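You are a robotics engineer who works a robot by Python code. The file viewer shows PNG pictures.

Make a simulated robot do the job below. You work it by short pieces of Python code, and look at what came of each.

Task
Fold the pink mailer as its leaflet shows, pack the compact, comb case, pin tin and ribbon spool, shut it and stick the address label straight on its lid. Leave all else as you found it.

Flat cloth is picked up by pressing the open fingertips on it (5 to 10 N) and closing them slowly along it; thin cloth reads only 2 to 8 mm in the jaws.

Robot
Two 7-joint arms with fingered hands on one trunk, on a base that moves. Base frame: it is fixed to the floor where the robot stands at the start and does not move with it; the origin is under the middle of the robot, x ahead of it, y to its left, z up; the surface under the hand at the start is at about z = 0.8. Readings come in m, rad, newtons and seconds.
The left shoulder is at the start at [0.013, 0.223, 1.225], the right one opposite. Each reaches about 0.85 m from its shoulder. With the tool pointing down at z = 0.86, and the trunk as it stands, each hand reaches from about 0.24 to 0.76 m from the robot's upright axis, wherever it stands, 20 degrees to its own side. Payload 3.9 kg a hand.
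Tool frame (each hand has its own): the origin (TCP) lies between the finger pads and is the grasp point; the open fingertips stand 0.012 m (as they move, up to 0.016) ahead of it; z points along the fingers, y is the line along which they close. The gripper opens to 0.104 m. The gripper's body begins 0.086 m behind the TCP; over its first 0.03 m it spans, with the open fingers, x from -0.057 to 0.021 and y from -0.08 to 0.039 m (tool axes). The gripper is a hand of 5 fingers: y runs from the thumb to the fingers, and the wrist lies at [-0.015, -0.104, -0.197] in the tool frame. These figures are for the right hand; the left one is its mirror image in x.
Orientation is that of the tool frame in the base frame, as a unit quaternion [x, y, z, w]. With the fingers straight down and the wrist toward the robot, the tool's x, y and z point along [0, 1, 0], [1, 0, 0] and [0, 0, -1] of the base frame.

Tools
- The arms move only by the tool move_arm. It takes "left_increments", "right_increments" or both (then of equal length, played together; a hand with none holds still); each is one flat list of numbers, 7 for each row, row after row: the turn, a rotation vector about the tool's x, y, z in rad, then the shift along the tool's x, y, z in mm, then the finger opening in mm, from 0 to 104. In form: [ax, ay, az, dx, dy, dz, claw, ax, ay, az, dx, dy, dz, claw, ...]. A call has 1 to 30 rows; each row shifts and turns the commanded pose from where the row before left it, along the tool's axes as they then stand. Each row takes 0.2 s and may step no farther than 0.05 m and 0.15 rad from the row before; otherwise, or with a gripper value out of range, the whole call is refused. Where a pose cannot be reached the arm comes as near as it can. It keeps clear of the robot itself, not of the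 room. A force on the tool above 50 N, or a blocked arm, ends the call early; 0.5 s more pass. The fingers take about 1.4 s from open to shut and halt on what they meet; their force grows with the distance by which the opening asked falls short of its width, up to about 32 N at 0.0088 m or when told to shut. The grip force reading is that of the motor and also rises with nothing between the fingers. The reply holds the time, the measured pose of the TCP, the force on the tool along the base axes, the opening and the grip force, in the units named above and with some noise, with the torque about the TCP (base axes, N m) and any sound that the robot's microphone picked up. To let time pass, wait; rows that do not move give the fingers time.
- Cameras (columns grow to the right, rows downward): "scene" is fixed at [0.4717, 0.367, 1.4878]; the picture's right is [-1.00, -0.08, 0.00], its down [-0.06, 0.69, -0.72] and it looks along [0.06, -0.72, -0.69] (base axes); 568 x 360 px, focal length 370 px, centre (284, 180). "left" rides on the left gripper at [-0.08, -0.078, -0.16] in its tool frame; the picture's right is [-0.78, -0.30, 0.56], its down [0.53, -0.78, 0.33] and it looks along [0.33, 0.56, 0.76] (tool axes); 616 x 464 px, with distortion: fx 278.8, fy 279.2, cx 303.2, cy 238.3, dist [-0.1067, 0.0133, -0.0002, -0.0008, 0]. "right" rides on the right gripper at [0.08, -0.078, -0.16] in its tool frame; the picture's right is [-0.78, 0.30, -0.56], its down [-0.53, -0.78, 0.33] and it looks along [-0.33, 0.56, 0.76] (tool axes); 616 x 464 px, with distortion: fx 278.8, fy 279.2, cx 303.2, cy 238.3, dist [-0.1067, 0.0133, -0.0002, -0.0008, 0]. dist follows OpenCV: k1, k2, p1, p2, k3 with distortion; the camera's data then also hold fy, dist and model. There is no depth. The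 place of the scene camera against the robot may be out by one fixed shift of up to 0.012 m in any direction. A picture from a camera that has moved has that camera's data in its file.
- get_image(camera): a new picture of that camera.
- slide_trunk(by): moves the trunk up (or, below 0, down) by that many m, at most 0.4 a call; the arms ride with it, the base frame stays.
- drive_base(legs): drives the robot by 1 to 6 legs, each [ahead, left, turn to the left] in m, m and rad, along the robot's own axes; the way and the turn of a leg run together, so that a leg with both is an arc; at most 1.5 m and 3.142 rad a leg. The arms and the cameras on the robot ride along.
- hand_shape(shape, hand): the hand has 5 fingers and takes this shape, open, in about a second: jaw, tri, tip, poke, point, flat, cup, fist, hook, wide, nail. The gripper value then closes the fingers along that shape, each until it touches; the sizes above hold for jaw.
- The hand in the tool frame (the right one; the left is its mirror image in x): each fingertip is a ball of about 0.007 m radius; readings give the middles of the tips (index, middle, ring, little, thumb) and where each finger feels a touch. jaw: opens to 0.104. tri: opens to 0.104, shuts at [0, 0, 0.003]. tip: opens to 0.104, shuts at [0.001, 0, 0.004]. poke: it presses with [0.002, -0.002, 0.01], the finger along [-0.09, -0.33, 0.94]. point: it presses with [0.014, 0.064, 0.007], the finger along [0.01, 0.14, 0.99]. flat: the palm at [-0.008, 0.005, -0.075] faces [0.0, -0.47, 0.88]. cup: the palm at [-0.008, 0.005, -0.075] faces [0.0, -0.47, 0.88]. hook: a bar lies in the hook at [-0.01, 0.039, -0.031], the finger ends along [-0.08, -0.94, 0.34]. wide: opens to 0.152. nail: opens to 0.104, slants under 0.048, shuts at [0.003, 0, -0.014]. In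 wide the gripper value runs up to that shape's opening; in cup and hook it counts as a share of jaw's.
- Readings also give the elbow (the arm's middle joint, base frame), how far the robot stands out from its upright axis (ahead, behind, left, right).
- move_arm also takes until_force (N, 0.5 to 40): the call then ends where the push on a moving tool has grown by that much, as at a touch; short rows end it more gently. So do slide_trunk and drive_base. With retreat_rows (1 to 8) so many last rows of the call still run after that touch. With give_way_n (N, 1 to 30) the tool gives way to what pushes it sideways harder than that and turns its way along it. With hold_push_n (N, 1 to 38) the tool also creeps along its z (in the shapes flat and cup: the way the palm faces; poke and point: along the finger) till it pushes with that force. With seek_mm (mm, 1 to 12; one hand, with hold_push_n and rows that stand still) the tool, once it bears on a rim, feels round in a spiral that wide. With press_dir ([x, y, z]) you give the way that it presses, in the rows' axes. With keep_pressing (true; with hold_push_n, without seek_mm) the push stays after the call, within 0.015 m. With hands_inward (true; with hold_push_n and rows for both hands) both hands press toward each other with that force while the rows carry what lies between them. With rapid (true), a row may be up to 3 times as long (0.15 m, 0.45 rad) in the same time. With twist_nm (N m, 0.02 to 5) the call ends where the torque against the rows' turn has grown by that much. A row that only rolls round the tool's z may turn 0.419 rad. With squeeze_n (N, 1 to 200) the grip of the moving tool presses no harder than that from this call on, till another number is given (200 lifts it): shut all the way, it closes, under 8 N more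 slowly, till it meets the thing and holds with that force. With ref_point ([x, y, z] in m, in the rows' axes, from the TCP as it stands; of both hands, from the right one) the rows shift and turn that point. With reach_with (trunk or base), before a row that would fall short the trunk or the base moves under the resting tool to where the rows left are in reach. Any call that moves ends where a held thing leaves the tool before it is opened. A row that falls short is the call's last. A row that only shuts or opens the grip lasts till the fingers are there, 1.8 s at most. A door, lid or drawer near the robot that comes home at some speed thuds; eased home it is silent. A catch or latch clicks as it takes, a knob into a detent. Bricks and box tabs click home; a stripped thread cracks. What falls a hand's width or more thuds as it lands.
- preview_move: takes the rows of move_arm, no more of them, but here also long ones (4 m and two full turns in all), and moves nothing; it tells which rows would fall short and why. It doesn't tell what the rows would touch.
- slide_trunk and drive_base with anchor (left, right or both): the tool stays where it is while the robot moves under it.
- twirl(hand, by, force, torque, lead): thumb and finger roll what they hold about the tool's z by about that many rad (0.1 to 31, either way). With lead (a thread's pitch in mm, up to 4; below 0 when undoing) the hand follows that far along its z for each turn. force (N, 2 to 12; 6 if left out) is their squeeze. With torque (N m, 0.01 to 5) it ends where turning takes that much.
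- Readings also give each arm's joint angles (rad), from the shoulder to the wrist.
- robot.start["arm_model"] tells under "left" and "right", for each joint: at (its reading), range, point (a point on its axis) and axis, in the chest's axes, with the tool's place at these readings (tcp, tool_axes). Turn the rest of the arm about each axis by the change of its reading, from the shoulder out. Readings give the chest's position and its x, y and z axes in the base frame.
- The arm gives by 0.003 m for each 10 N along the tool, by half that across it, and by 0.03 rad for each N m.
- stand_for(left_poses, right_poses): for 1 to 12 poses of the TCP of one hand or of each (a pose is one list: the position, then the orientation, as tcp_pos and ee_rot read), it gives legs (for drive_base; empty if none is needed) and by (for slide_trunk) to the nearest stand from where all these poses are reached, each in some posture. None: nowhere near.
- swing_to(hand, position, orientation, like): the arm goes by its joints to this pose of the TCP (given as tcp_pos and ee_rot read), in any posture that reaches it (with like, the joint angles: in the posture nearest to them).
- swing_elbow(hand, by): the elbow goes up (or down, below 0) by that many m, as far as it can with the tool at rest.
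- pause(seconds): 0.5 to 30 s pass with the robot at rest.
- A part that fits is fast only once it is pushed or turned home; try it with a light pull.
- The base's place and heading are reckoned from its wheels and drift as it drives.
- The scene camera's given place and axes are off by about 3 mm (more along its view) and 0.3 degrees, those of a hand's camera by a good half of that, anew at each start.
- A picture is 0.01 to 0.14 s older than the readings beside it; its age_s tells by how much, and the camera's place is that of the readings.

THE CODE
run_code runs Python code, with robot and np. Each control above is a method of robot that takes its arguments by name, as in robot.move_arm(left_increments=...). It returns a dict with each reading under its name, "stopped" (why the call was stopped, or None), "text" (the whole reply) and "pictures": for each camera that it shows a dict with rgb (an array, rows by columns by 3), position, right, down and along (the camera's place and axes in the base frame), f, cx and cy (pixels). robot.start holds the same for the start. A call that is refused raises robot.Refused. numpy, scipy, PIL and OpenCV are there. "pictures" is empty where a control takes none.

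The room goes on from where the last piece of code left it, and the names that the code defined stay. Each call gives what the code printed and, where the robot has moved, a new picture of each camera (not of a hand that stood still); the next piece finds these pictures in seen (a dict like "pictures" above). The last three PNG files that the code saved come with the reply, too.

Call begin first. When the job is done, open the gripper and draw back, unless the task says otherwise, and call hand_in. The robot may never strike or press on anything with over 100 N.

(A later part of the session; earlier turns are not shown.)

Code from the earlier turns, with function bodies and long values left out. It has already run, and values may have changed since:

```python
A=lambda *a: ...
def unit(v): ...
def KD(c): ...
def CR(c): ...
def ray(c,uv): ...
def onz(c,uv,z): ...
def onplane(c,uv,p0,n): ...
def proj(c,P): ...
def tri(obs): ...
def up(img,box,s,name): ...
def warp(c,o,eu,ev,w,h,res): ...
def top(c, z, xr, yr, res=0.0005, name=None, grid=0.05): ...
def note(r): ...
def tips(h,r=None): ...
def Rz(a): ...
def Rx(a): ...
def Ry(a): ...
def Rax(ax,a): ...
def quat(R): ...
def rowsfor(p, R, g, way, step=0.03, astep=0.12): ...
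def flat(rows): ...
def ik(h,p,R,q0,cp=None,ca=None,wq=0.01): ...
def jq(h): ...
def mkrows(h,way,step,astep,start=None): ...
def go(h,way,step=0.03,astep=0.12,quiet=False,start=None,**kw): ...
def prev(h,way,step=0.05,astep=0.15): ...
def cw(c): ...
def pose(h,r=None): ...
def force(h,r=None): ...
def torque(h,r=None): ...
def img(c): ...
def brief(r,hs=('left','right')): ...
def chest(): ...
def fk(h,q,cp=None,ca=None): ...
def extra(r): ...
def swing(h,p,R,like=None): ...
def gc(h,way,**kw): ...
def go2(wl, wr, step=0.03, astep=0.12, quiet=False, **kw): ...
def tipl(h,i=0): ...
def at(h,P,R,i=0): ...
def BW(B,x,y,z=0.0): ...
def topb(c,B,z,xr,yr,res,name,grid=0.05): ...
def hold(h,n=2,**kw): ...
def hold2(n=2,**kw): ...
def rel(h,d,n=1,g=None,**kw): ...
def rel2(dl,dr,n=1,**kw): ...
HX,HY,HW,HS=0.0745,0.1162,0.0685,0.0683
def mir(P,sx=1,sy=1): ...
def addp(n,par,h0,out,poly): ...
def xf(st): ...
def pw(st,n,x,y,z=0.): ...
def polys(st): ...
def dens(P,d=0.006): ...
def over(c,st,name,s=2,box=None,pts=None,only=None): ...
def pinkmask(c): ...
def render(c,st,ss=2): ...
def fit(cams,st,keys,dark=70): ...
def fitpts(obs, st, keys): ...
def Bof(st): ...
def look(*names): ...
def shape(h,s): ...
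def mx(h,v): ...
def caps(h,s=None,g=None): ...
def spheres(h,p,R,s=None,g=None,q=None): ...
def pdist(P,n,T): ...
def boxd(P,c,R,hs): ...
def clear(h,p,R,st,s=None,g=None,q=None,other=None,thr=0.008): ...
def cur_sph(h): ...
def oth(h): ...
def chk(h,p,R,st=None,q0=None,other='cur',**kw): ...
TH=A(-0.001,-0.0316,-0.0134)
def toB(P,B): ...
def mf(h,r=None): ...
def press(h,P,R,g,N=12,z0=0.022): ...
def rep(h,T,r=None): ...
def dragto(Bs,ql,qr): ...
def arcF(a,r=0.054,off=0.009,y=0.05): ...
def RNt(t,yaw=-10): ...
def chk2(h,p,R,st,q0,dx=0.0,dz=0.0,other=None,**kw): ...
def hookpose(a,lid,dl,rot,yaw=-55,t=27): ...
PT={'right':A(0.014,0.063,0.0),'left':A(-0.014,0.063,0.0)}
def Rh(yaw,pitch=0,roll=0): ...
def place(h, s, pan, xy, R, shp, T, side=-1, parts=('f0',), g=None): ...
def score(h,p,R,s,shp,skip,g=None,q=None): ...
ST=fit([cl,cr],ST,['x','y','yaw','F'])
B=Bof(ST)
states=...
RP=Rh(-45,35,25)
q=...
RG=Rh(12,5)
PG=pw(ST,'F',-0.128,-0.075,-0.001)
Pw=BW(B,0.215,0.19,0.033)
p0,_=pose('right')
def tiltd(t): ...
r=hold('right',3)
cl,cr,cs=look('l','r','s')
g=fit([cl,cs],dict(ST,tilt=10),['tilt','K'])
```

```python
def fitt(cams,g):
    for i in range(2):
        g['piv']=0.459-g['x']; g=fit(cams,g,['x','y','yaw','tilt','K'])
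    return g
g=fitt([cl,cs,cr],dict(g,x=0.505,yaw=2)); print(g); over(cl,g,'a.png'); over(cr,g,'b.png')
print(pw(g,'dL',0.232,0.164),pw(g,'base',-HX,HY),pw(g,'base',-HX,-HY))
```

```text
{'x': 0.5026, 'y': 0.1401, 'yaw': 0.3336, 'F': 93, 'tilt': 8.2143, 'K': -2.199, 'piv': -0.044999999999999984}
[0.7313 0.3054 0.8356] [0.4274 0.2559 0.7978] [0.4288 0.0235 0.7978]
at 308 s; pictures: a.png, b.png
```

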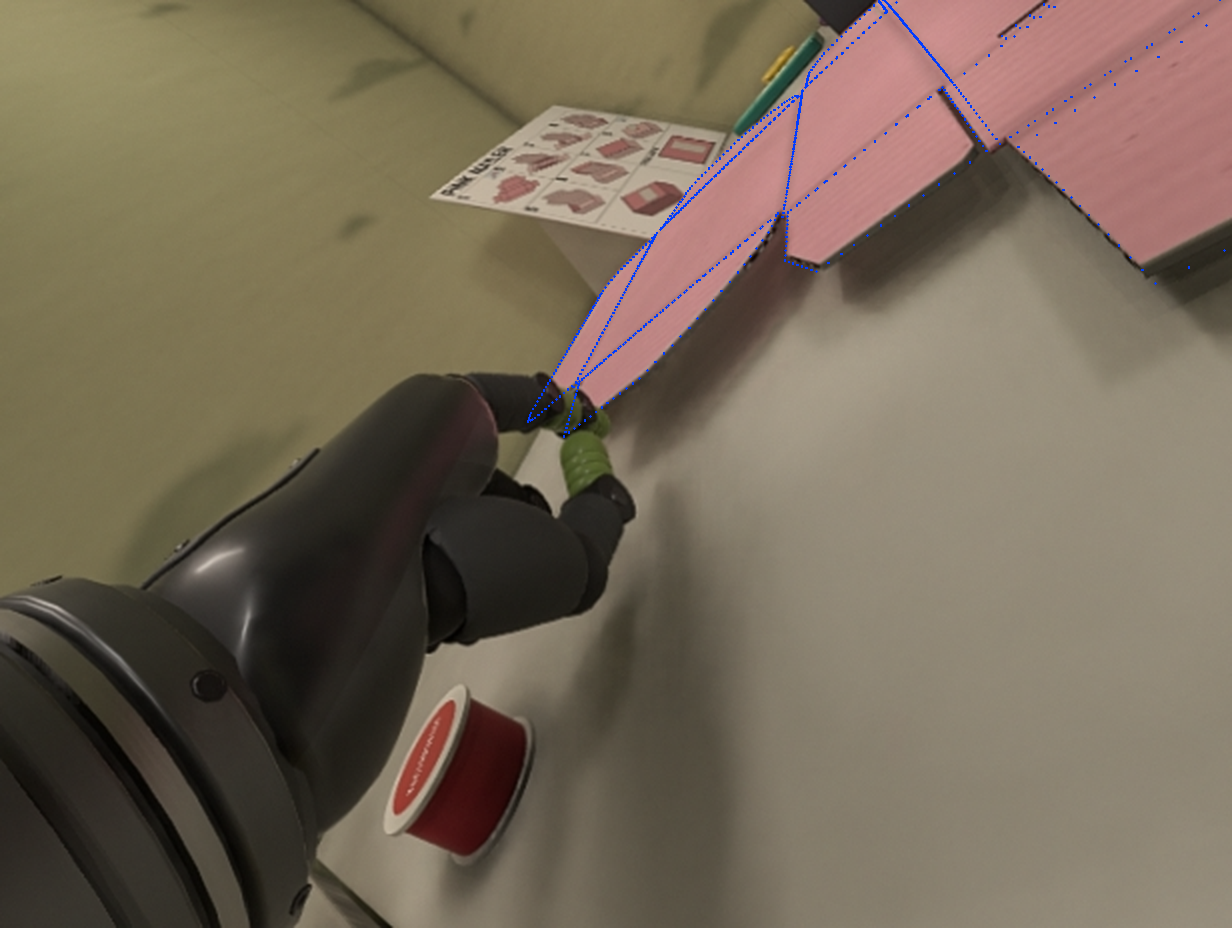

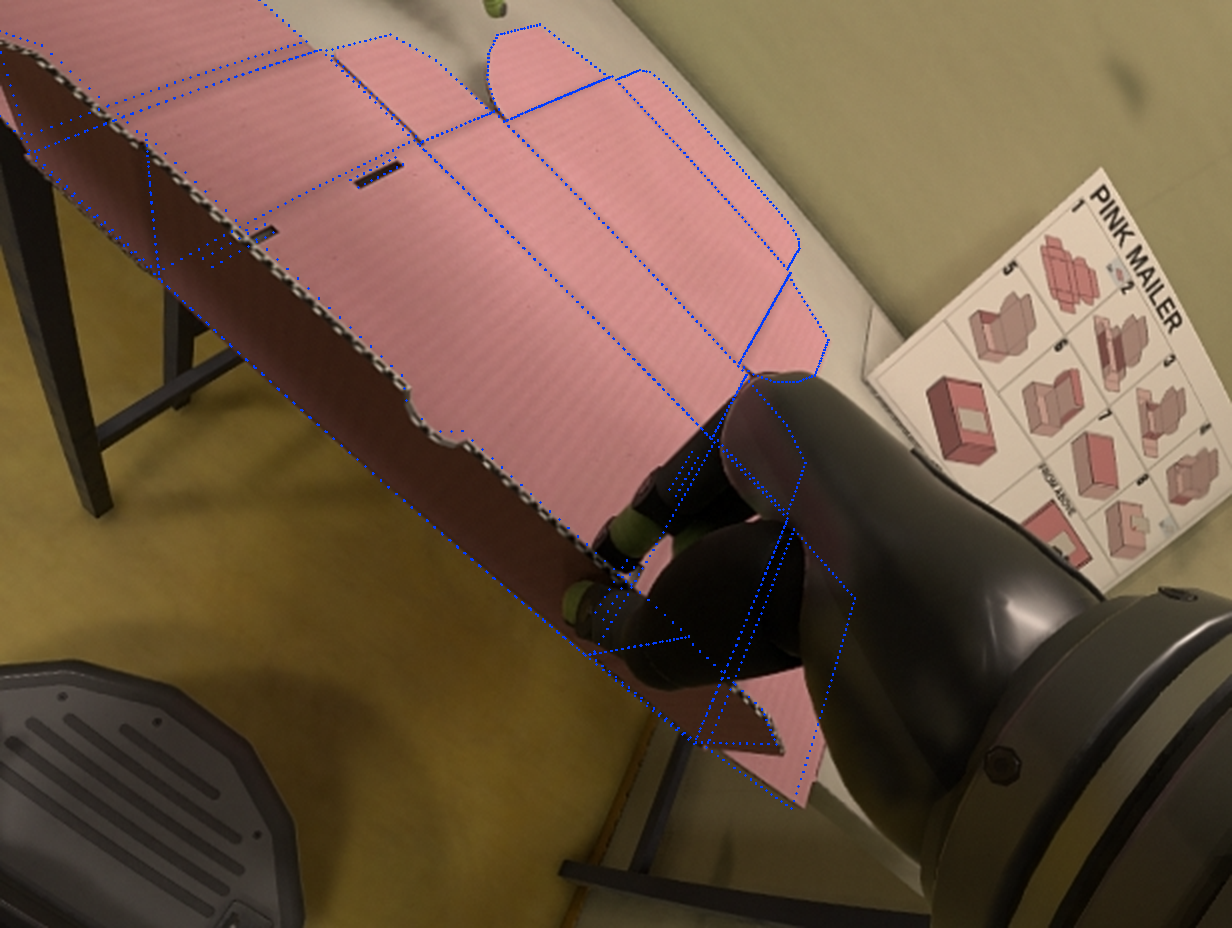

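```python
r=rel('right',(-0.002,0,-0.0055),4); r=hold('right',3); print(mf('right'))
cl,cr,cs=look('l','r','s'); g=fitt([cl,cs,cr],dict(g,tilt=14)); print(g); over(cl,g,'a.png')
print(pw(g,'dL',0.232,0.164),pw(g,'base',-HX,HY),pw(g,'base',-HX,-HY))
```

```text
[-0.6127 -1.8196  4.83  ]
{'x': 0.4991, 'y': 0.1433, 'yaw': -0.1053, 'F': 93, 'tilt': 15.1223, 'K': 0.7135, 'piv': -0.04049999999999998}
[0.7209 0.3069 0.8749] [0.4255 0.2596 0.7931] [0.425  0.0272 0.7931]
at 310 s; pictures: scene, right, a.png
```

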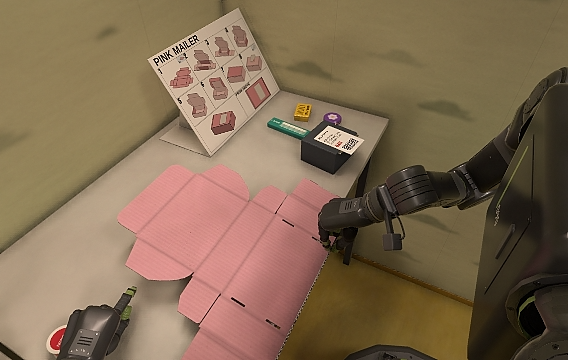

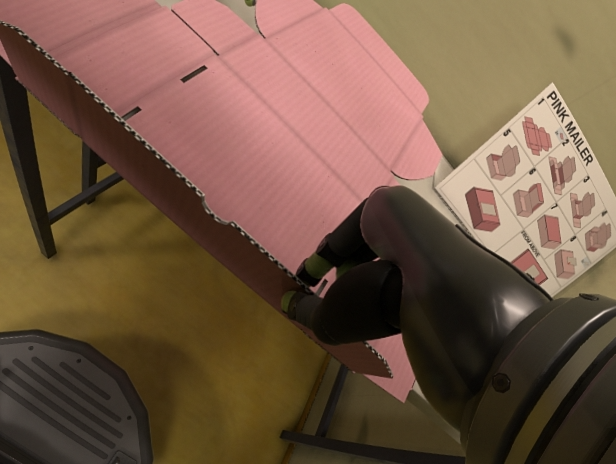

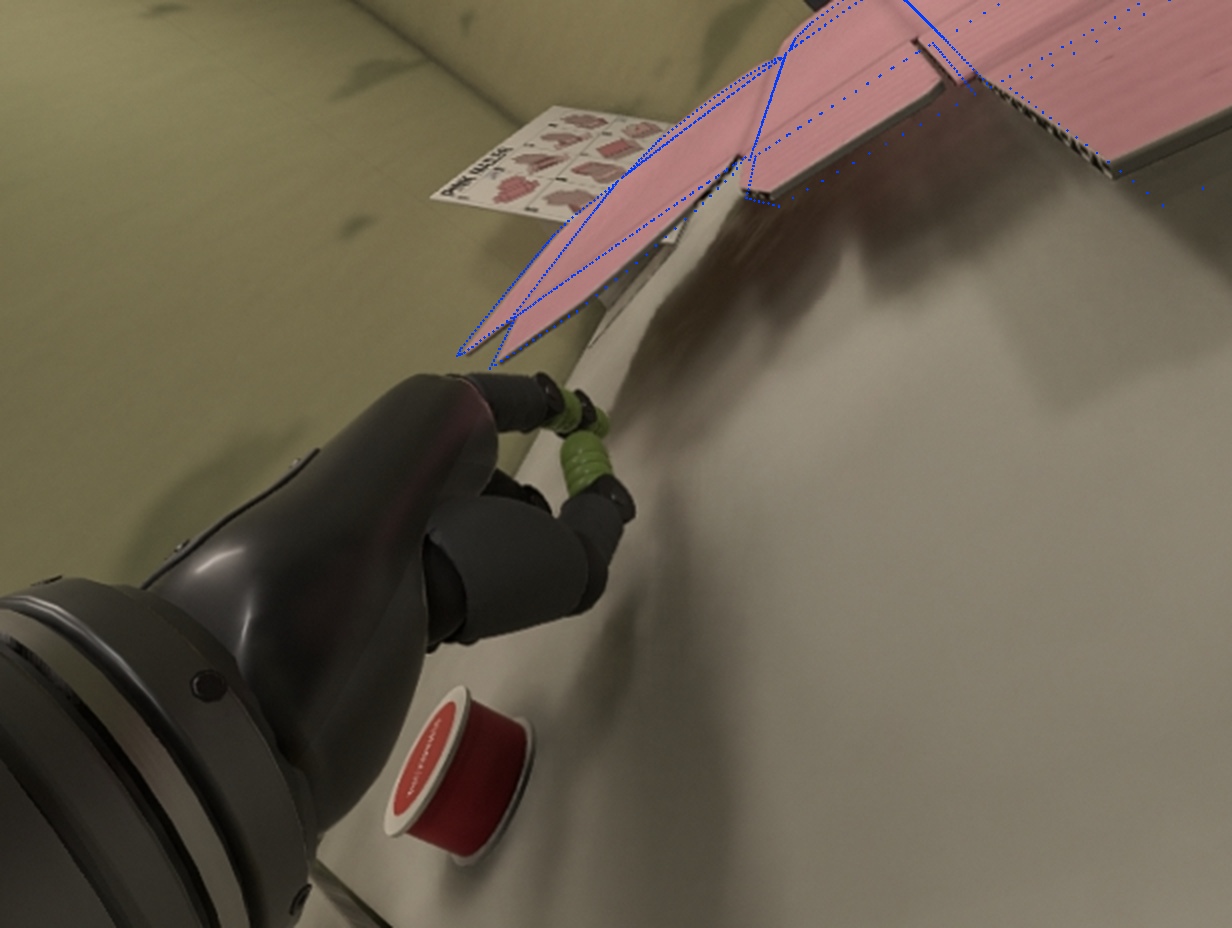

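```python
GT=dict(g)
r=rel('left',(-0.03,0.01,0.06),3)
shape('left','nail')
def hookpose(s,rot,yaw=-55,t=33,xy=(0.208,0.143),d=0.011):
    P=pw(s,'dL',xy[0],xy[1],-d); R=Ry(-rot)@Rh(yaw,t); return P-R@TH,R
p,R=hookpose(GT,10,d=0.014); dirh=unit(R[:,1]*A(1,1,0.3))
q=chk('left',p-dirh*0.04,R,GT,g=48); q=chk('left',p-dirh*0.02,R,GT,g=48); q=chk('left',p,R,GT,g=48)
S1=dict(GT,tilt=0,K=0)
for a,lid,dl,rot in ((18,6,8,18),(30,12,14,30),(45,12,14,42),(55,12,14,48),(64,12,14,54)):
    s=dict(S1,K=a,lid=lid,dL=dl); p,R=hookpose(s,rot); q=chk('left',p,R,s,q,g=48,other=None,thr=0.015)
```

```text
left nail tips [[-0.0012, 0.0582, 0.0023], [0.0091, -0.0055, -0.0481], [0.0243, -0.0077, -0.0567], [0.0362, -0.0097, -0.064], [-0.0013, -0.0539, 0.003]]
    > right_touch: [[0.0022, -0.0003, 0.0033], -, -, -, [0.0, -0.0039, 0.0026]]
  p [0.702 0.293 0.855] ik 0.0mm 0.0deg [ 0.56  0.52 -0.44  1.3   1.77 -0.76 -1.35] el [0.29 0.52 0.94] {'f0-dL': 1}
  p [0.711 0.276 0.86 ] ik 0.0mm 0.0deg [ 0.59  0.48 -0.46  1.29  1.74 -0.74 -1.32] el [0.3  0.51 0.94] {'f0-lid': 6, 'f0-dL': 3}
  p [0.72  0.259 0.864] ik 0.0mm 0.0deg [ 0.63  0.45 -0.49  1.26  1.7  -0.73 -1.29] el [0.31 0.49 0.94] {'f0-lid': 5, 'f0-dL': 7, 'thenar-dL': 7, 'thumb-dL': -2}
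  p [0.718 0.26  0.856] ik 0.0mm 0.0deg [ 0.55  0.41 -0.4   1.27  1.77 -0.71 -1.54] el [0.29 0.48 0.93] {'f0-lid': 13, 'f0-dL': 14, 'thenar-dL': 8, 'thumb-dL': -1}
  p [0.697 0.26  0.894] ik 0.0mm 0.0deg [ 0.43  0.41 -0.3   1.45  1.82 -0.68 -1.71] el [0.26 0.48 0.91] {'f0-lid': 14, 'f0-dL': 15, 'thenar-dL': 8, 'curl-dL': 9, 'thumb-dL': -1}
  p [0.67  0.26  0.922] ik 0.0mm 0.0deg [ 0.3   0.36 -0.19  1.58  1.89 -0.71 -1.95] el [0.23 0.47 0.89] {'f0-lid': 12, 'f0-dL': 13, 'thenar-dL': 8, 'curl-dL': 6, 'thumb-dL': -1}
  p [0.649 0.26  0.936] ik 0.0mm 0.0deg [ 0.23  0.34 -0.13  1.67  1.93 -0.73 -2.07] el [0.21 0.47 0.88] {'f0-lid': 9, 'f0-dL': 10, 'thenar-dL': 8, 'curl-dL': 3, 'thumb-dL': -2}
  p [0.628 0.26  0.946] ik 0.0mm 0.0deg [ 0.16  0.3  -0.08  1.72  1.97 -0.78 -2.2 ] el [0.19 0.46 0.87] {'f0-lid': 7, 'cam-eFL': 11, 'f0-dL': 8, 'thenar-dL': 8, 'curl-dL': 0, 'thumb-dL': -2}
at 312 s; pictures: scene, left
```

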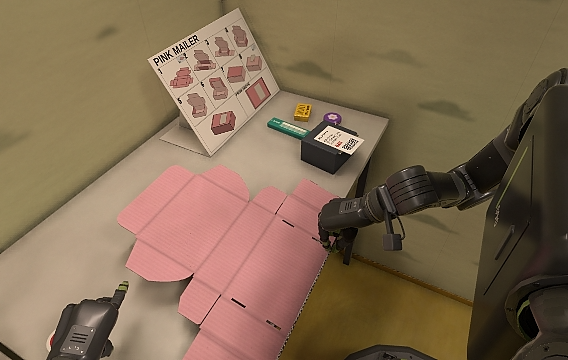

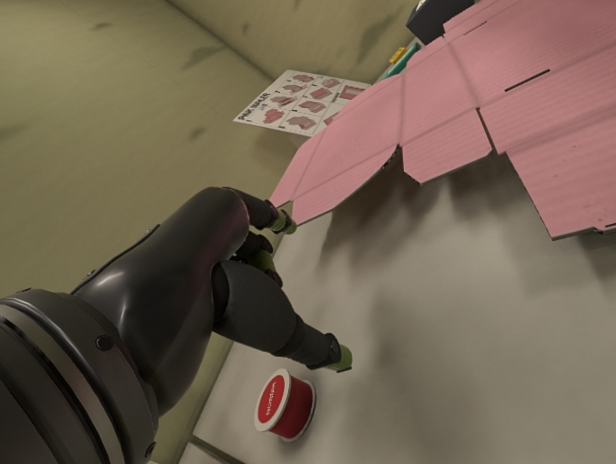

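```python
p,R=hookpose(GT,15,t=35,d=0.013); n=xf(GT)['dL'][0][:,2]; dirh=unit(R[:,1]-n*(R[:,1]@n))
for k in (0.04,0.02,0): print(clear('left',p-dirh*k,R,GT,g=48,thr=0.012))
r=go('left',[(p-dirh*0.045+A(0,0,0.045),R,48)])
r=go('left',[(p-dirh*0.04,R,48)],step=0.01)
cl,=look('l'); g=fitt([cl,cr],dict(GT)); print(g); over(cl,g,'a.png',pts=[p+R@TH])
```

```text
{'f0-dL': 10}
{'f0-dL': 10, 'thumb-dL': 8}
{'f0-lid': 10, 'f0-dL': 12, 'thenar-dL': 7, 'thumb-dL': -1}
t=315.8 stop=None
  l p=[0.6915 0.2947 0.905 ] F=[-0.2 -0.1  0.5] T=[-0.01  0.01  0.  ] gap=50.1 gf=10.3 el=[0.27 0.52 0.94]
    err mm [-2.2 -0.9 -0.8] deg 0.2 q [ 0.51  0.56 -0.37  1.46  1.79 -0.74 -1.34]
    > right_touch: [[0.002, 0.0, 0.0048], -, -, -, [-0.0006, -0.0026, 0.0019]]
t=317.3 stop=None
  l p=[0.6976 0.2917 0.8606] F=[-0.5  1.2 -0.2] T=[ 0.03 -0.01 -0.01] gap=47.8 gf=0.1 el=[0.27 0.5  0.93]
    err mm [ 1.   0.1 -1. ] deg 0.5 q [ 0.5   0.48 -0.34  1.32  1.84 -0.78 -1.52]
    > right_touch: [[0.0019, -0.0002, 0.0034], -, -, -, [-0.0006, -0.0024, 0.0015]]
{'x': 0.501, 'y': 0.1414, 'yaw': 0.7827, 'F': 93, 'tilt': 17.6719, 'K': -3.3594, 'piv': -0.04019999999999996}
at 317 s; pictures: scene, left, a.png
```

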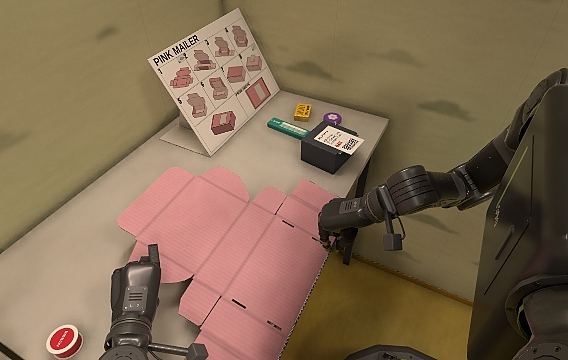

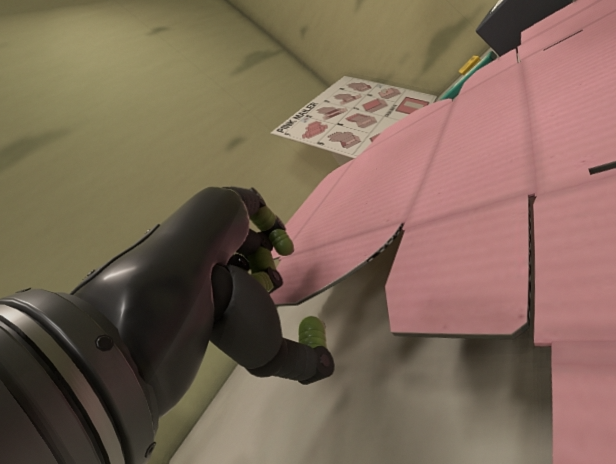

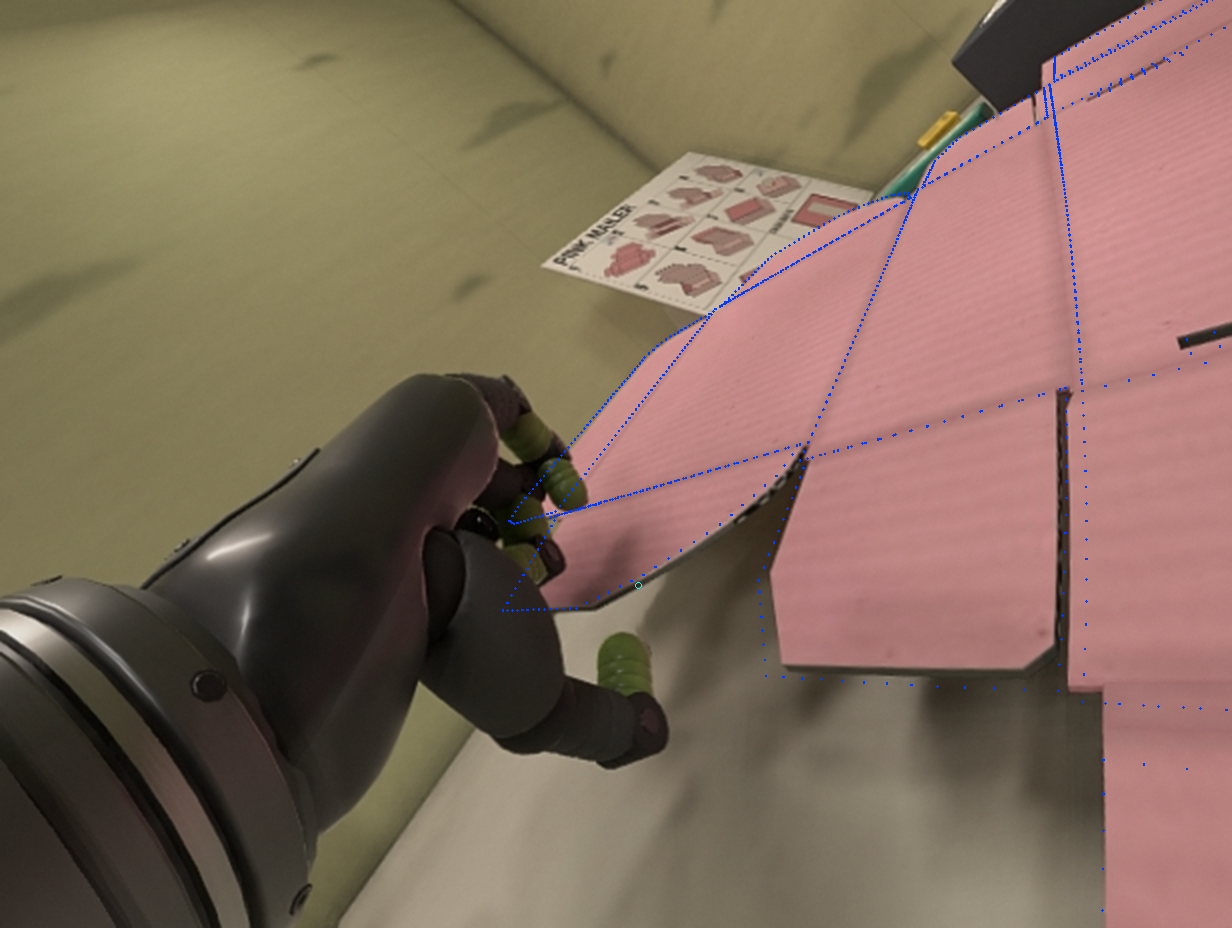

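```python
GT=dict(g)
p,R=hookpose(GT,15,t=35,d=0.014)
r=go('left',[(p,R,48)],step=0.006,until_force=2.5)
G2=dict(GT,tilt=12,K=-2)
p2,R2=hookpose(G2,14,t=35,d=0.011); pr,Rr=pose('right')
r=go2([(p2,R2,48,8)],[(pr+A(0.006,0,0.0065),Rr,0)])
r=hold2(3); print(mf('left'),mf('right'))
cl,cr,cs=look('l','r','s'); g=fitt([cl,cs,cr],dict(G2)); print(g); over(cl,g,'a.png')
```

```text
t=319.2 stop=None
  l p=[0.7201 0.26   0.8708] F=[-0.1  1.1 -0.3] T=[-0.01 -0.03  0.01] gap=47.9 gf=0.0 el=[0.3  0.49 0.93]
    err mm [ 2.3 -0.2  2.5] deg 0.1 q [ 0.57  0.43 -0.41  1.28  1.8  -0.73 -1.47]
    > left_touch: [-, -, -, -, [0.0015, -0.0415, -0.0323]]
    > right_touch: [[0.002, 0.0003, 0.0038], -, -, -, [0.0005, -0.0039, 0.0021]]
t=321.3 stop=None
  l p=[0.7211 0.2618 0.8496] F=[ 1.  -0.2 -0.3] T=[-0.04  0.01 -0.04] gap=48.2 gf=0.2 el=[0.3  0.48 0.93]
  r p=[0.429  0.0609 0.851 ] F=[-0.1 -0.1  0.1] T=[ 0.03 -0.01 -0.04] gap=0.0 gf=14.4 el=[ 0.2  -0.22  0.89]
    err [array([-0.6,  1.5, -0.3]), array([ 1.2, -0.7, -1.2])]
    > left_touch: [-, -, -, -, [-0.001, -0.0274, -0.0201]]
    > right_touch: [[0.0029, -0.0006, 0.0033], -, -, -, [-0.0005, -0.0039, 0.0034]]
[ 0.5057  0.397  -0.69  ] [ 0.0288 -0.5845  0.08  ]
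{'x': 0.504, 'y': 0.136, 'yaw': 1.3768, 'F': 93, 'tilt': 11.3303, 'K': -1.4941, 'piv': -0.04509999999999997}
at 322 s; pictures: scene, right, left, a.png
```

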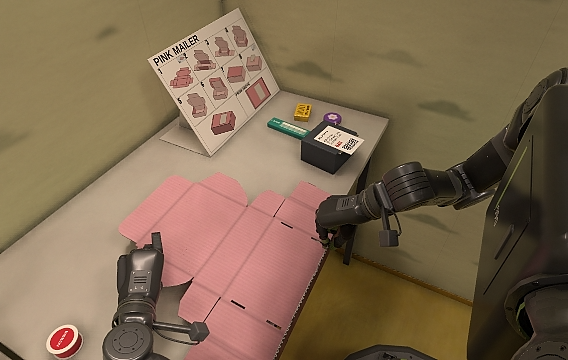

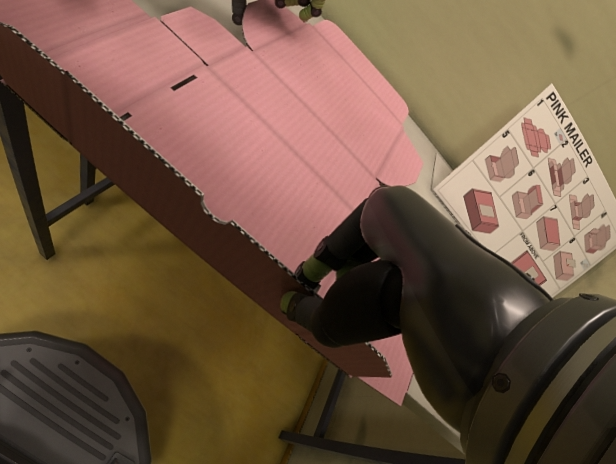

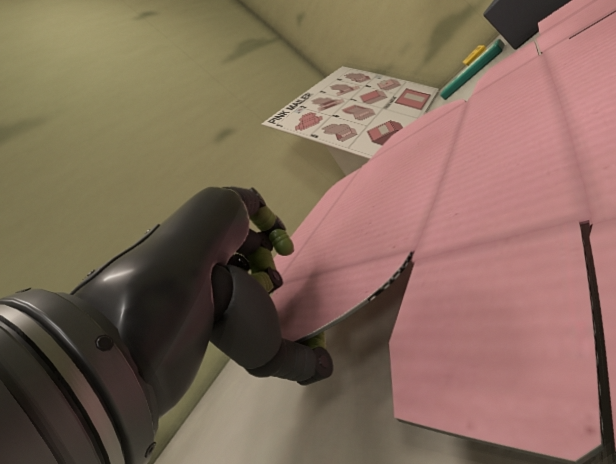

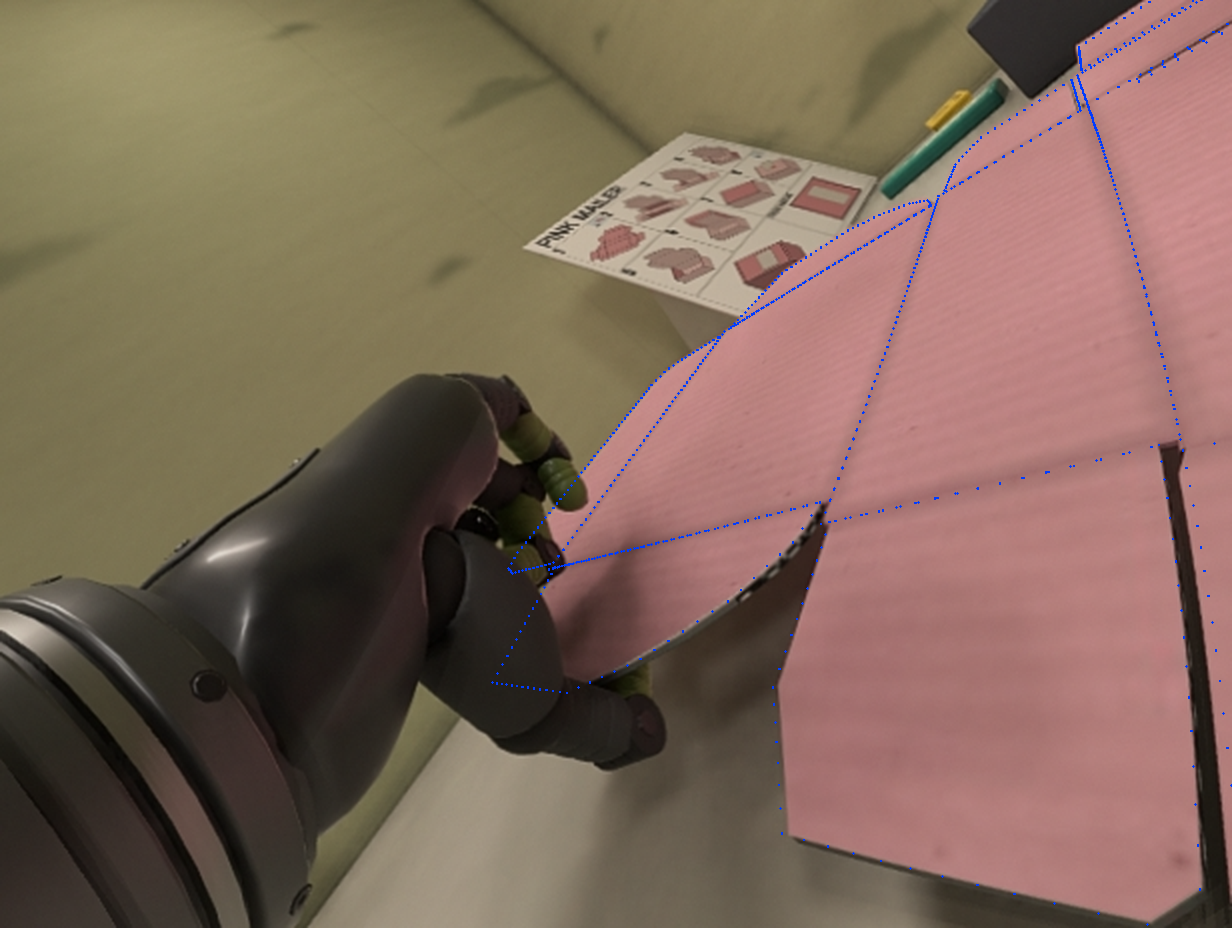

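```python
GT=dict(g); B=Bof(GT)
r=go('right',[(None,None,36,1)],quiet=True,squeeze_n=200)
r=rel('right',(0.002,0,0.05),4); rep('left',TH)
RH=Rh(70,0); PH=BW(B,0.005,-0.04)
chk('right',PH+A(0,0,0.013),RH,GT,g=24)
r=go('right',[(BW(B,-0.02,-0.06,0.11),Rh(40,0),24),(PH+A(0,0,0.08),RH,24)],quiet=True); rep('left',TH)
r=go('right',[(PH+A(0,0,0.03),RH,24)],quiet=True)
r=go('right',[(PH+A(0,0,0.004),RH,24)],step=0.003,until_force=8,quiet=True)
r=hold('right',7,hold_push_n=26,keep_pressing=True); brief(r); extra(r)
cl,cr,cs=look('l','r','s'); g=fit([cl,cs,cr],dict(GT,tilt=0,K=15,lid=3,dL=5),['x','y','yaw','K','lid','dL']); print(g); over(cl,g,'a.png'); over(cr,g,'b.png')
```

```text
[203.  147.8  35.7] F [-0.1  0.3  0.4] [(4, [-0.0005, -0.0263, -0.0195])]
  p [0.51  0.096 0.815] ik 0.0mm 0.0deg [ 0.46  0.38 -0.63  1.89  0.87 -1.38 -0.42] el [ 0.28 -0.2   0.91] {'f0-base': -7, 'thumb-base': -7, 'f0-table': 4, 'thumb-table': 4}
[204.1 146.8  36.2] F [-1.4 -0.1 -0.1] [(4, [-0.0006, -0.0275, -0.0207])]
t=333.1 stop=None
  l p=[0.7211 0.2612 0.8494] F=[ 1.5  0.5 -1.1] T=[-0.05 -0.04 -0.03] gap=48.2 gf=0.1 el=[0.3  0.48 0.93]
  r p=[0.5115 0.0975 0.8147] F=[-0.1 -1.1 26.4] T=[-0.16  0.15  0.03] gap=23.6 gf=0.1 el=[ 0.29 -0.22  0.92]
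    > left_mean force: [0.47, 0.07, -1.63]
    > left_touch: [-, -, -, -, [-0.0022, -0.0275, -0.0195]]
    > right_mean force: [-0.71, -1.48, 20.45]
    > right_still pressing with: 26
    > right_touch: [[0.0029, 0.02, 0.0123], -, -, -, [0.004, -0.0239, 0.0123]]
{'x': 0.5001, 'y': 0.1415, 'yaw': 1.334, 'F': 93, 'tilt': 0, 'K': 17.4569, 'piv': -0.04509999999999997, 'lid': -0.0514, 'dL': 10.1244}
at 333 s; pictures: scene, right, a.png, b.png
```

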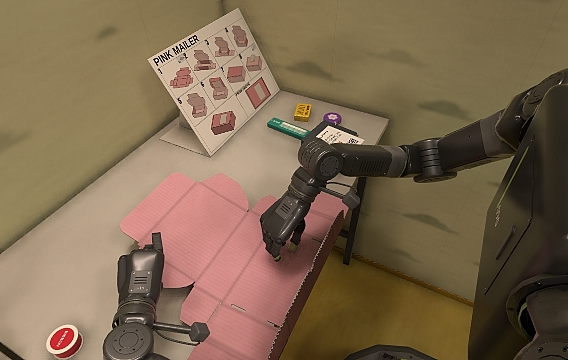

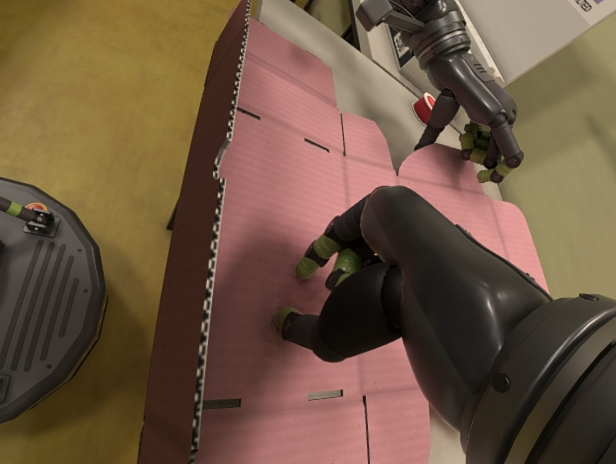

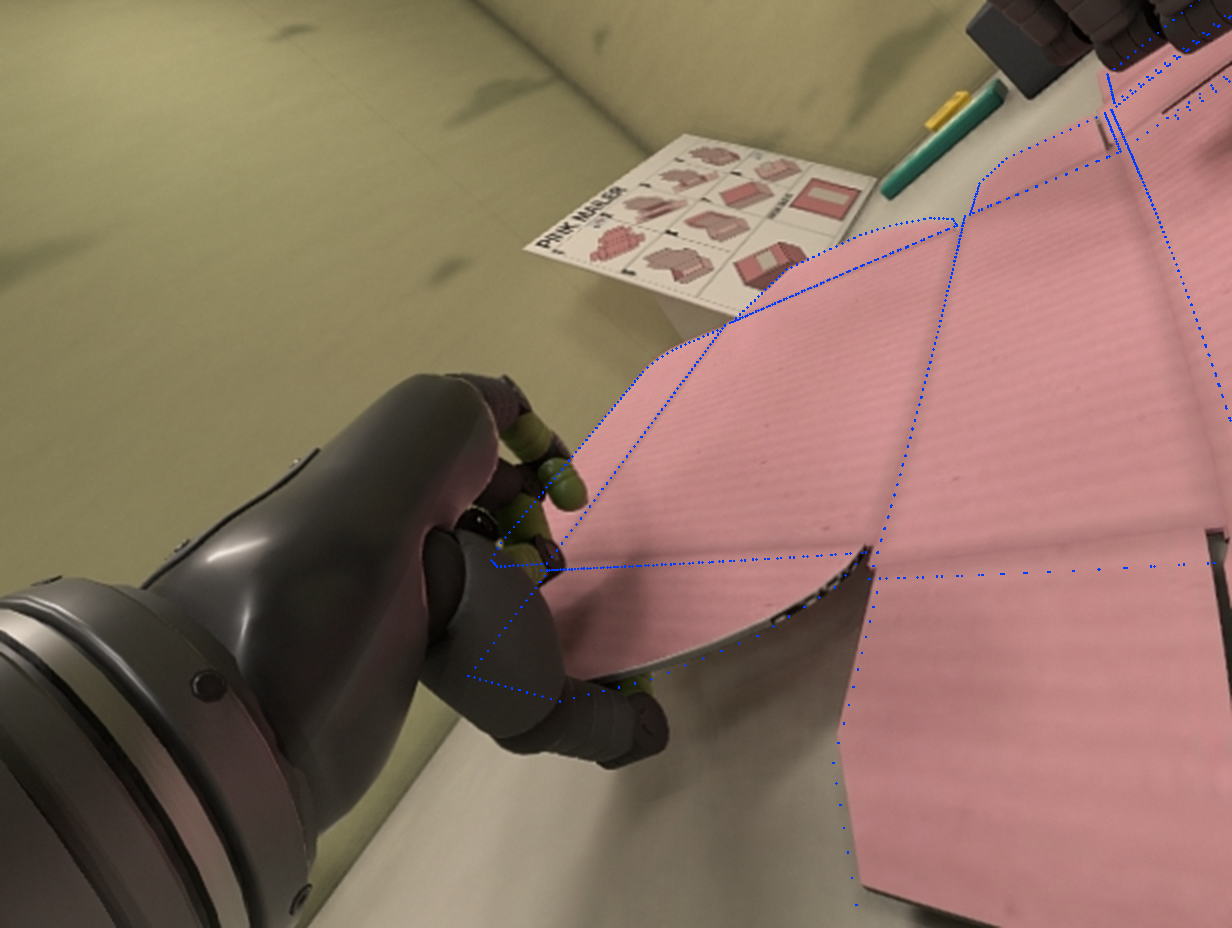

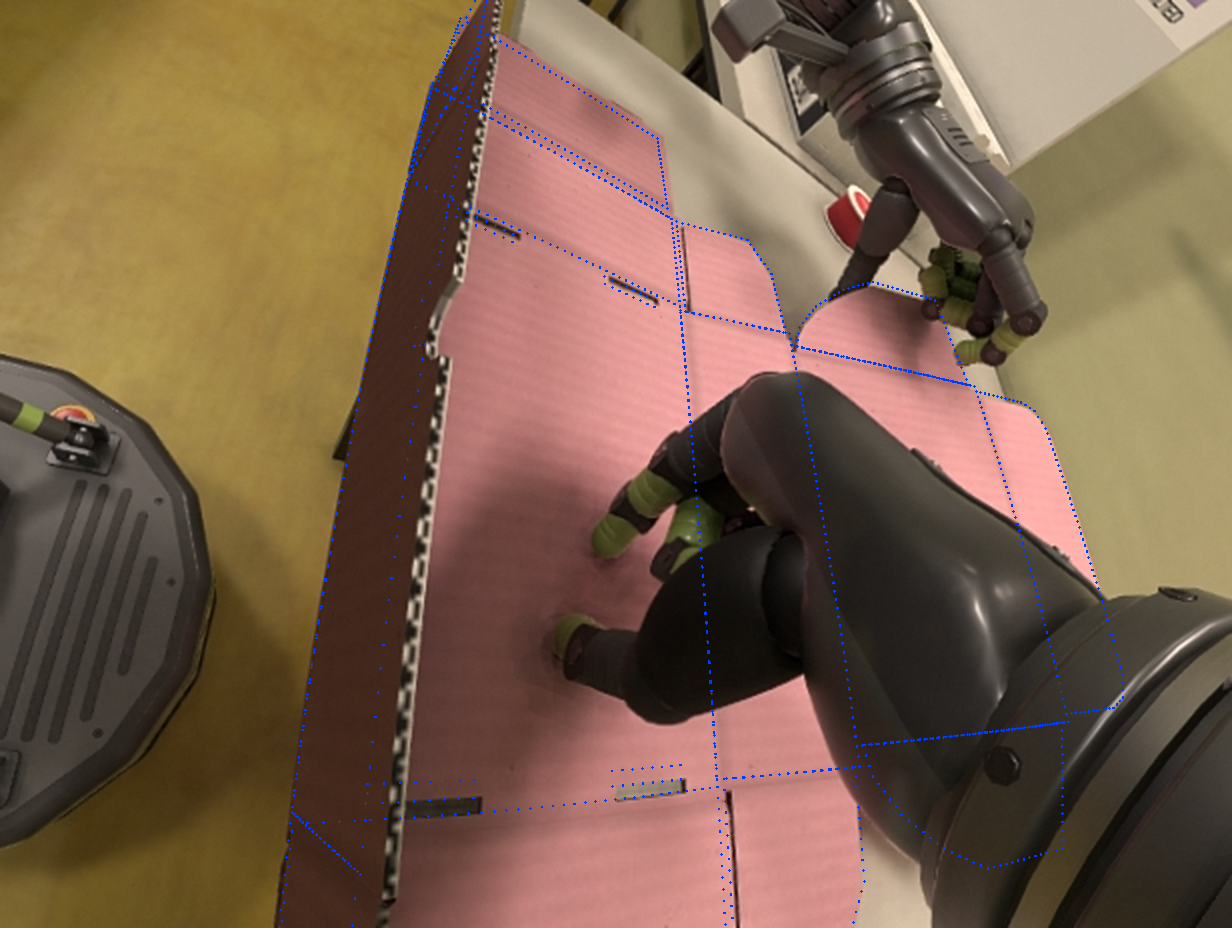

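```python
ST=dict(x=0.503,y=0.139,yaw=1.0,F=93); B=Bof(ST)
def thumb_on(s,pan='dL',h='left',T=None):
    p,R=pose(h); Rp,tp=xf(s)[pan]; return (Rp.T@(p+R@(TH if T is None else T)-tp)*1000).round(1)
for a,lid,dl,rot in ((24,5,12,24),(36,8,14,36)):
    s=dict(ST,K=a,lid=lid,dL=dl); p,R=hookpose(s,rot,t=34)
    r=go('left',[(p,R,48)],step=0.006,quiet=True); r=hold('left',3); rep('left',TH)
cl,cr,cs=look('l','r','s'); g=fit([cl,cs,cr],s,['K','lid','dL']); print(g,thumb_on(g)); over(cl,g,'a.png'); over(cr,g,'b.png')
```

```text
[194.4 145.8  56.2] F [-0.   0.2 -2.6] [(4, [-0.0016, -0.0279, -0.0192])]
[177.4 142.4  84.3] F [ 0.8  1.4 -2.2] [(4, [-0.0014, -0.0262, -0.0173])]
{'x': 0.503, 'y': 0.139, 'yaw': 1.0, 'F': 93, 'K': 35.1327, 'lid': 4.9757, 'dL': 22.7756} [207.8 141.1 -10.6]
at 338 s; pictures: scene, right, left, a.png, b.png
```

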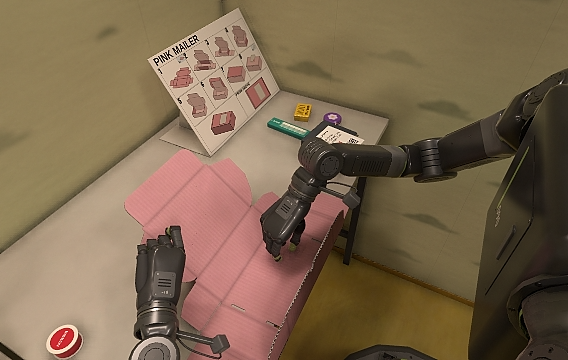

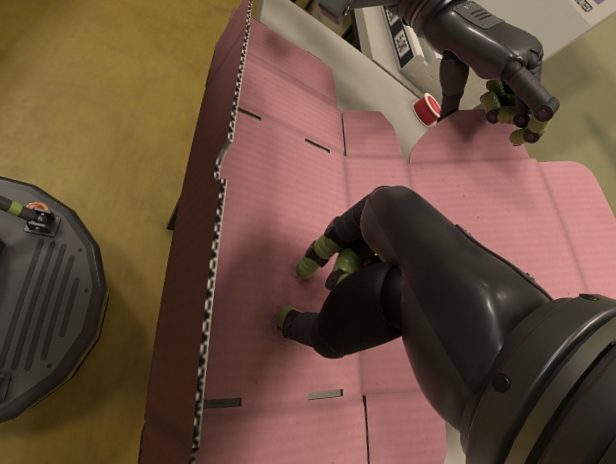

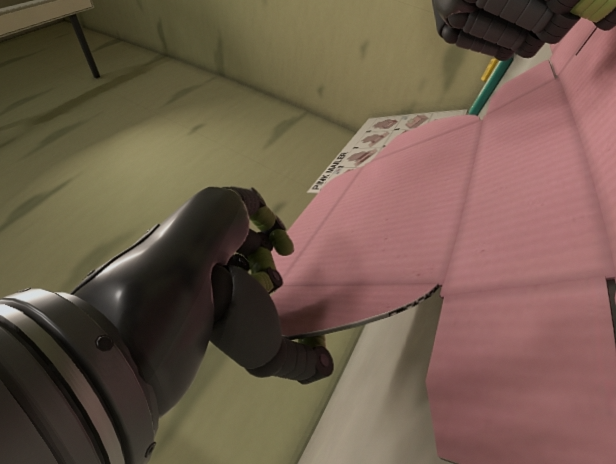

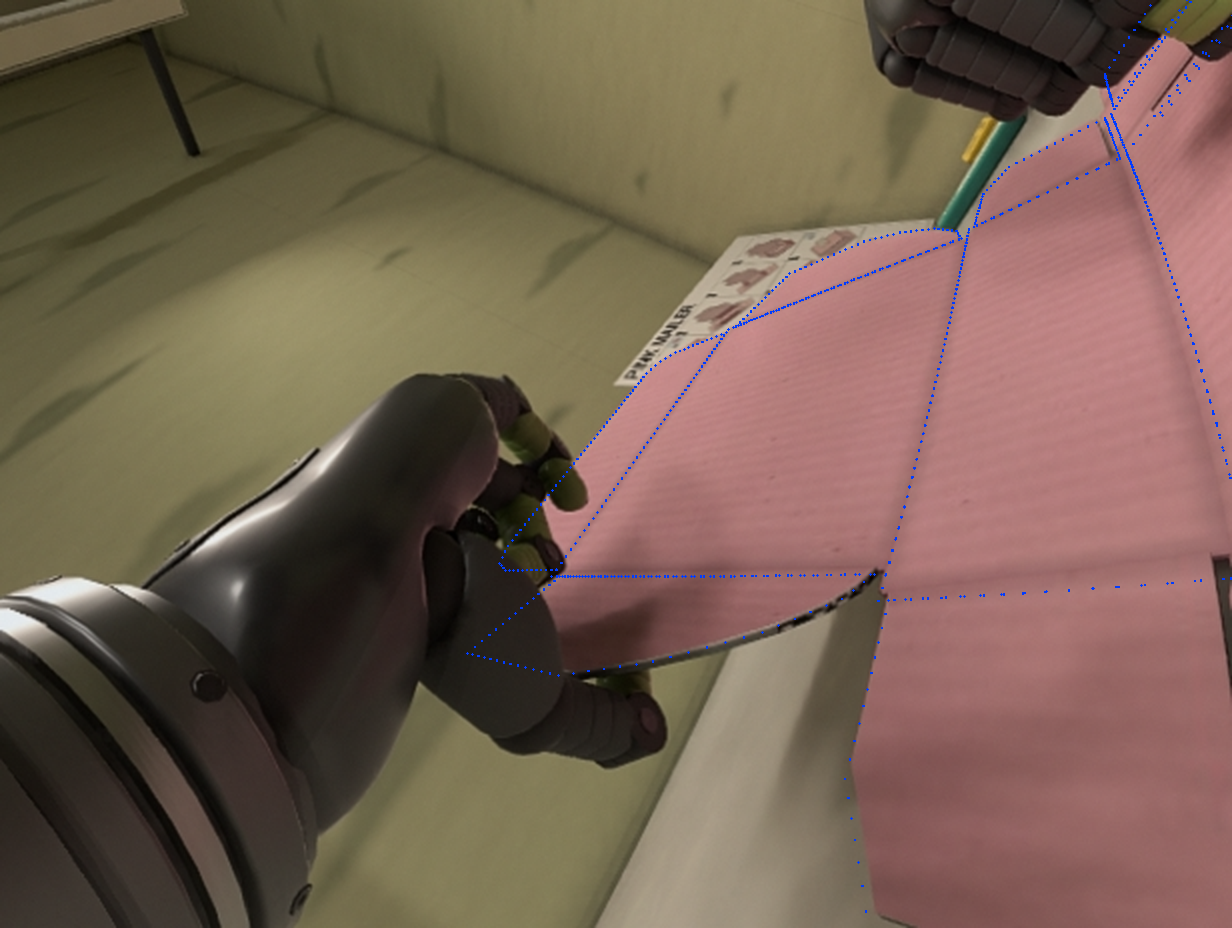

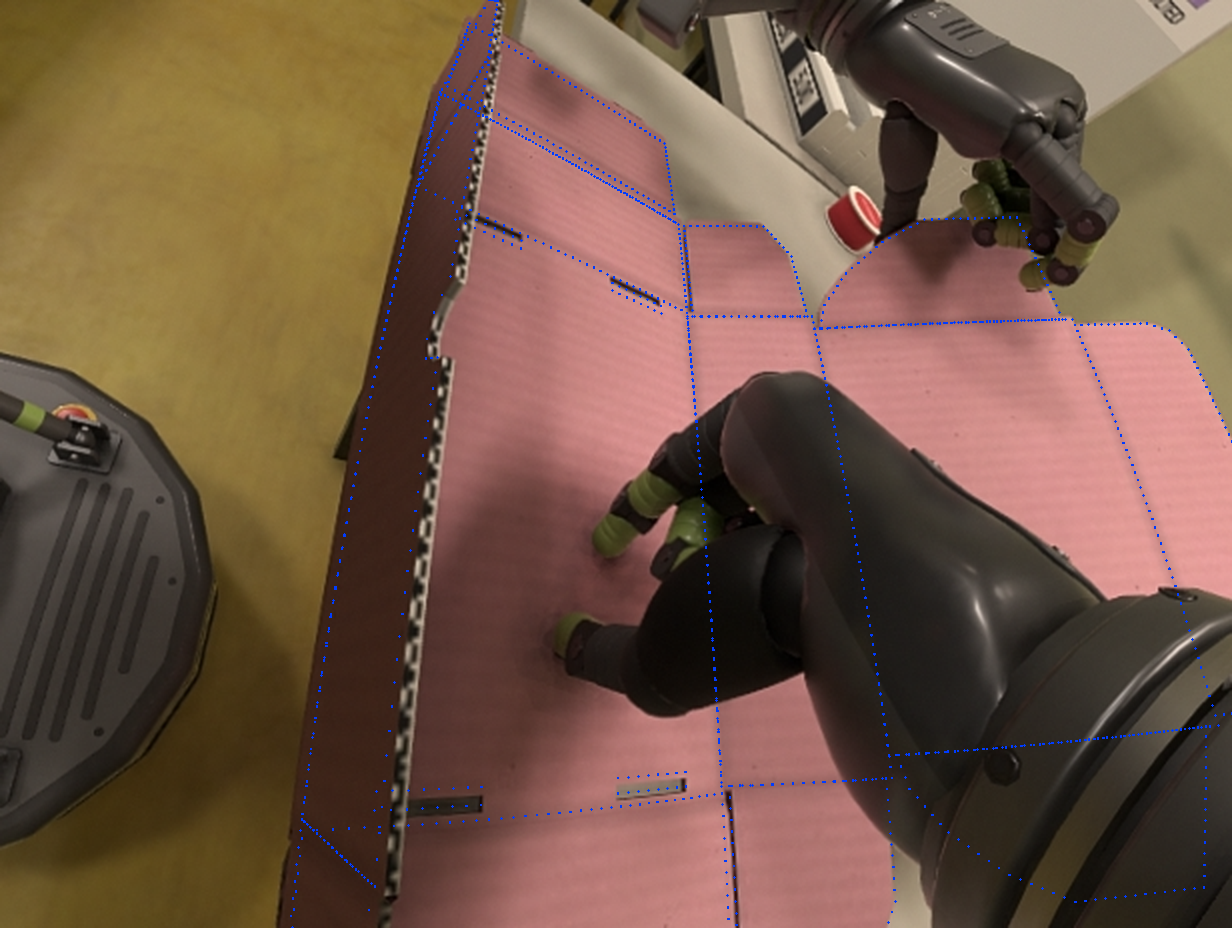

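```python
q=None
for a,rot in ((46,44),(56,52),(67,59)):
    s=dict(ST,K=a,lid=6,dL=23); p,R=hookpose(s,rot,t=32,xy=(0.210,0.141))
    c=clear('left',p,R,s,g=48,thr=0.012); print(c)
    if any(k.startswith('cam') and v<5 for k,v in c.items()): break
    r=go('left',[(p,R,48)],step=0.006,quiet=True); r=hold('left',3); rep('left',TH); sl=s
print(jq('left'))
cl,cr,cs=look('l','r','s'); g=fit([cl,cs,cr],sl,['K','lid','dL']); print(g,thumb_on(g)); over(cr,g,'b.png')
```

```text
{'thenar-dL': 6, 'curl-dL': 9, 'thumb-dL': 1}
[160.8 143.1 106.6] F [ 1.   1.  -2.3] [(4, [-0.0027, -0.0267, -0.0178])]
{'thenar-dL': 6, 'curl-dL': 7, 'thumb-dL': 0}
[140.4 142.1 117. ] F [2.  0.6 0.2] [(4, [-0.004, -0.028, -0.0178])]
{'cam-eFL': 8, 'thenar-dL': 5, 'curl-dL': 3, 'thumb-dL': 0}
[115.9 142.2 128.2] F [ 1.8  1.5 -0.6] [(4, [-0.0039, -0.0271, -0.0189])]
[ 0.138  0.276 -0.056  1.726  2.016 -0.806 -2.32 ]
{'x': 0.503, 'y': 0.139, 'yaw': 1.0, 'F': 93, 'K': 68.1939, 'lid': 3.1247, 'dL': 23.3855} [209.4 141.4  -9.6]
at 346 s; pictures: scene, right, left, b.png
```

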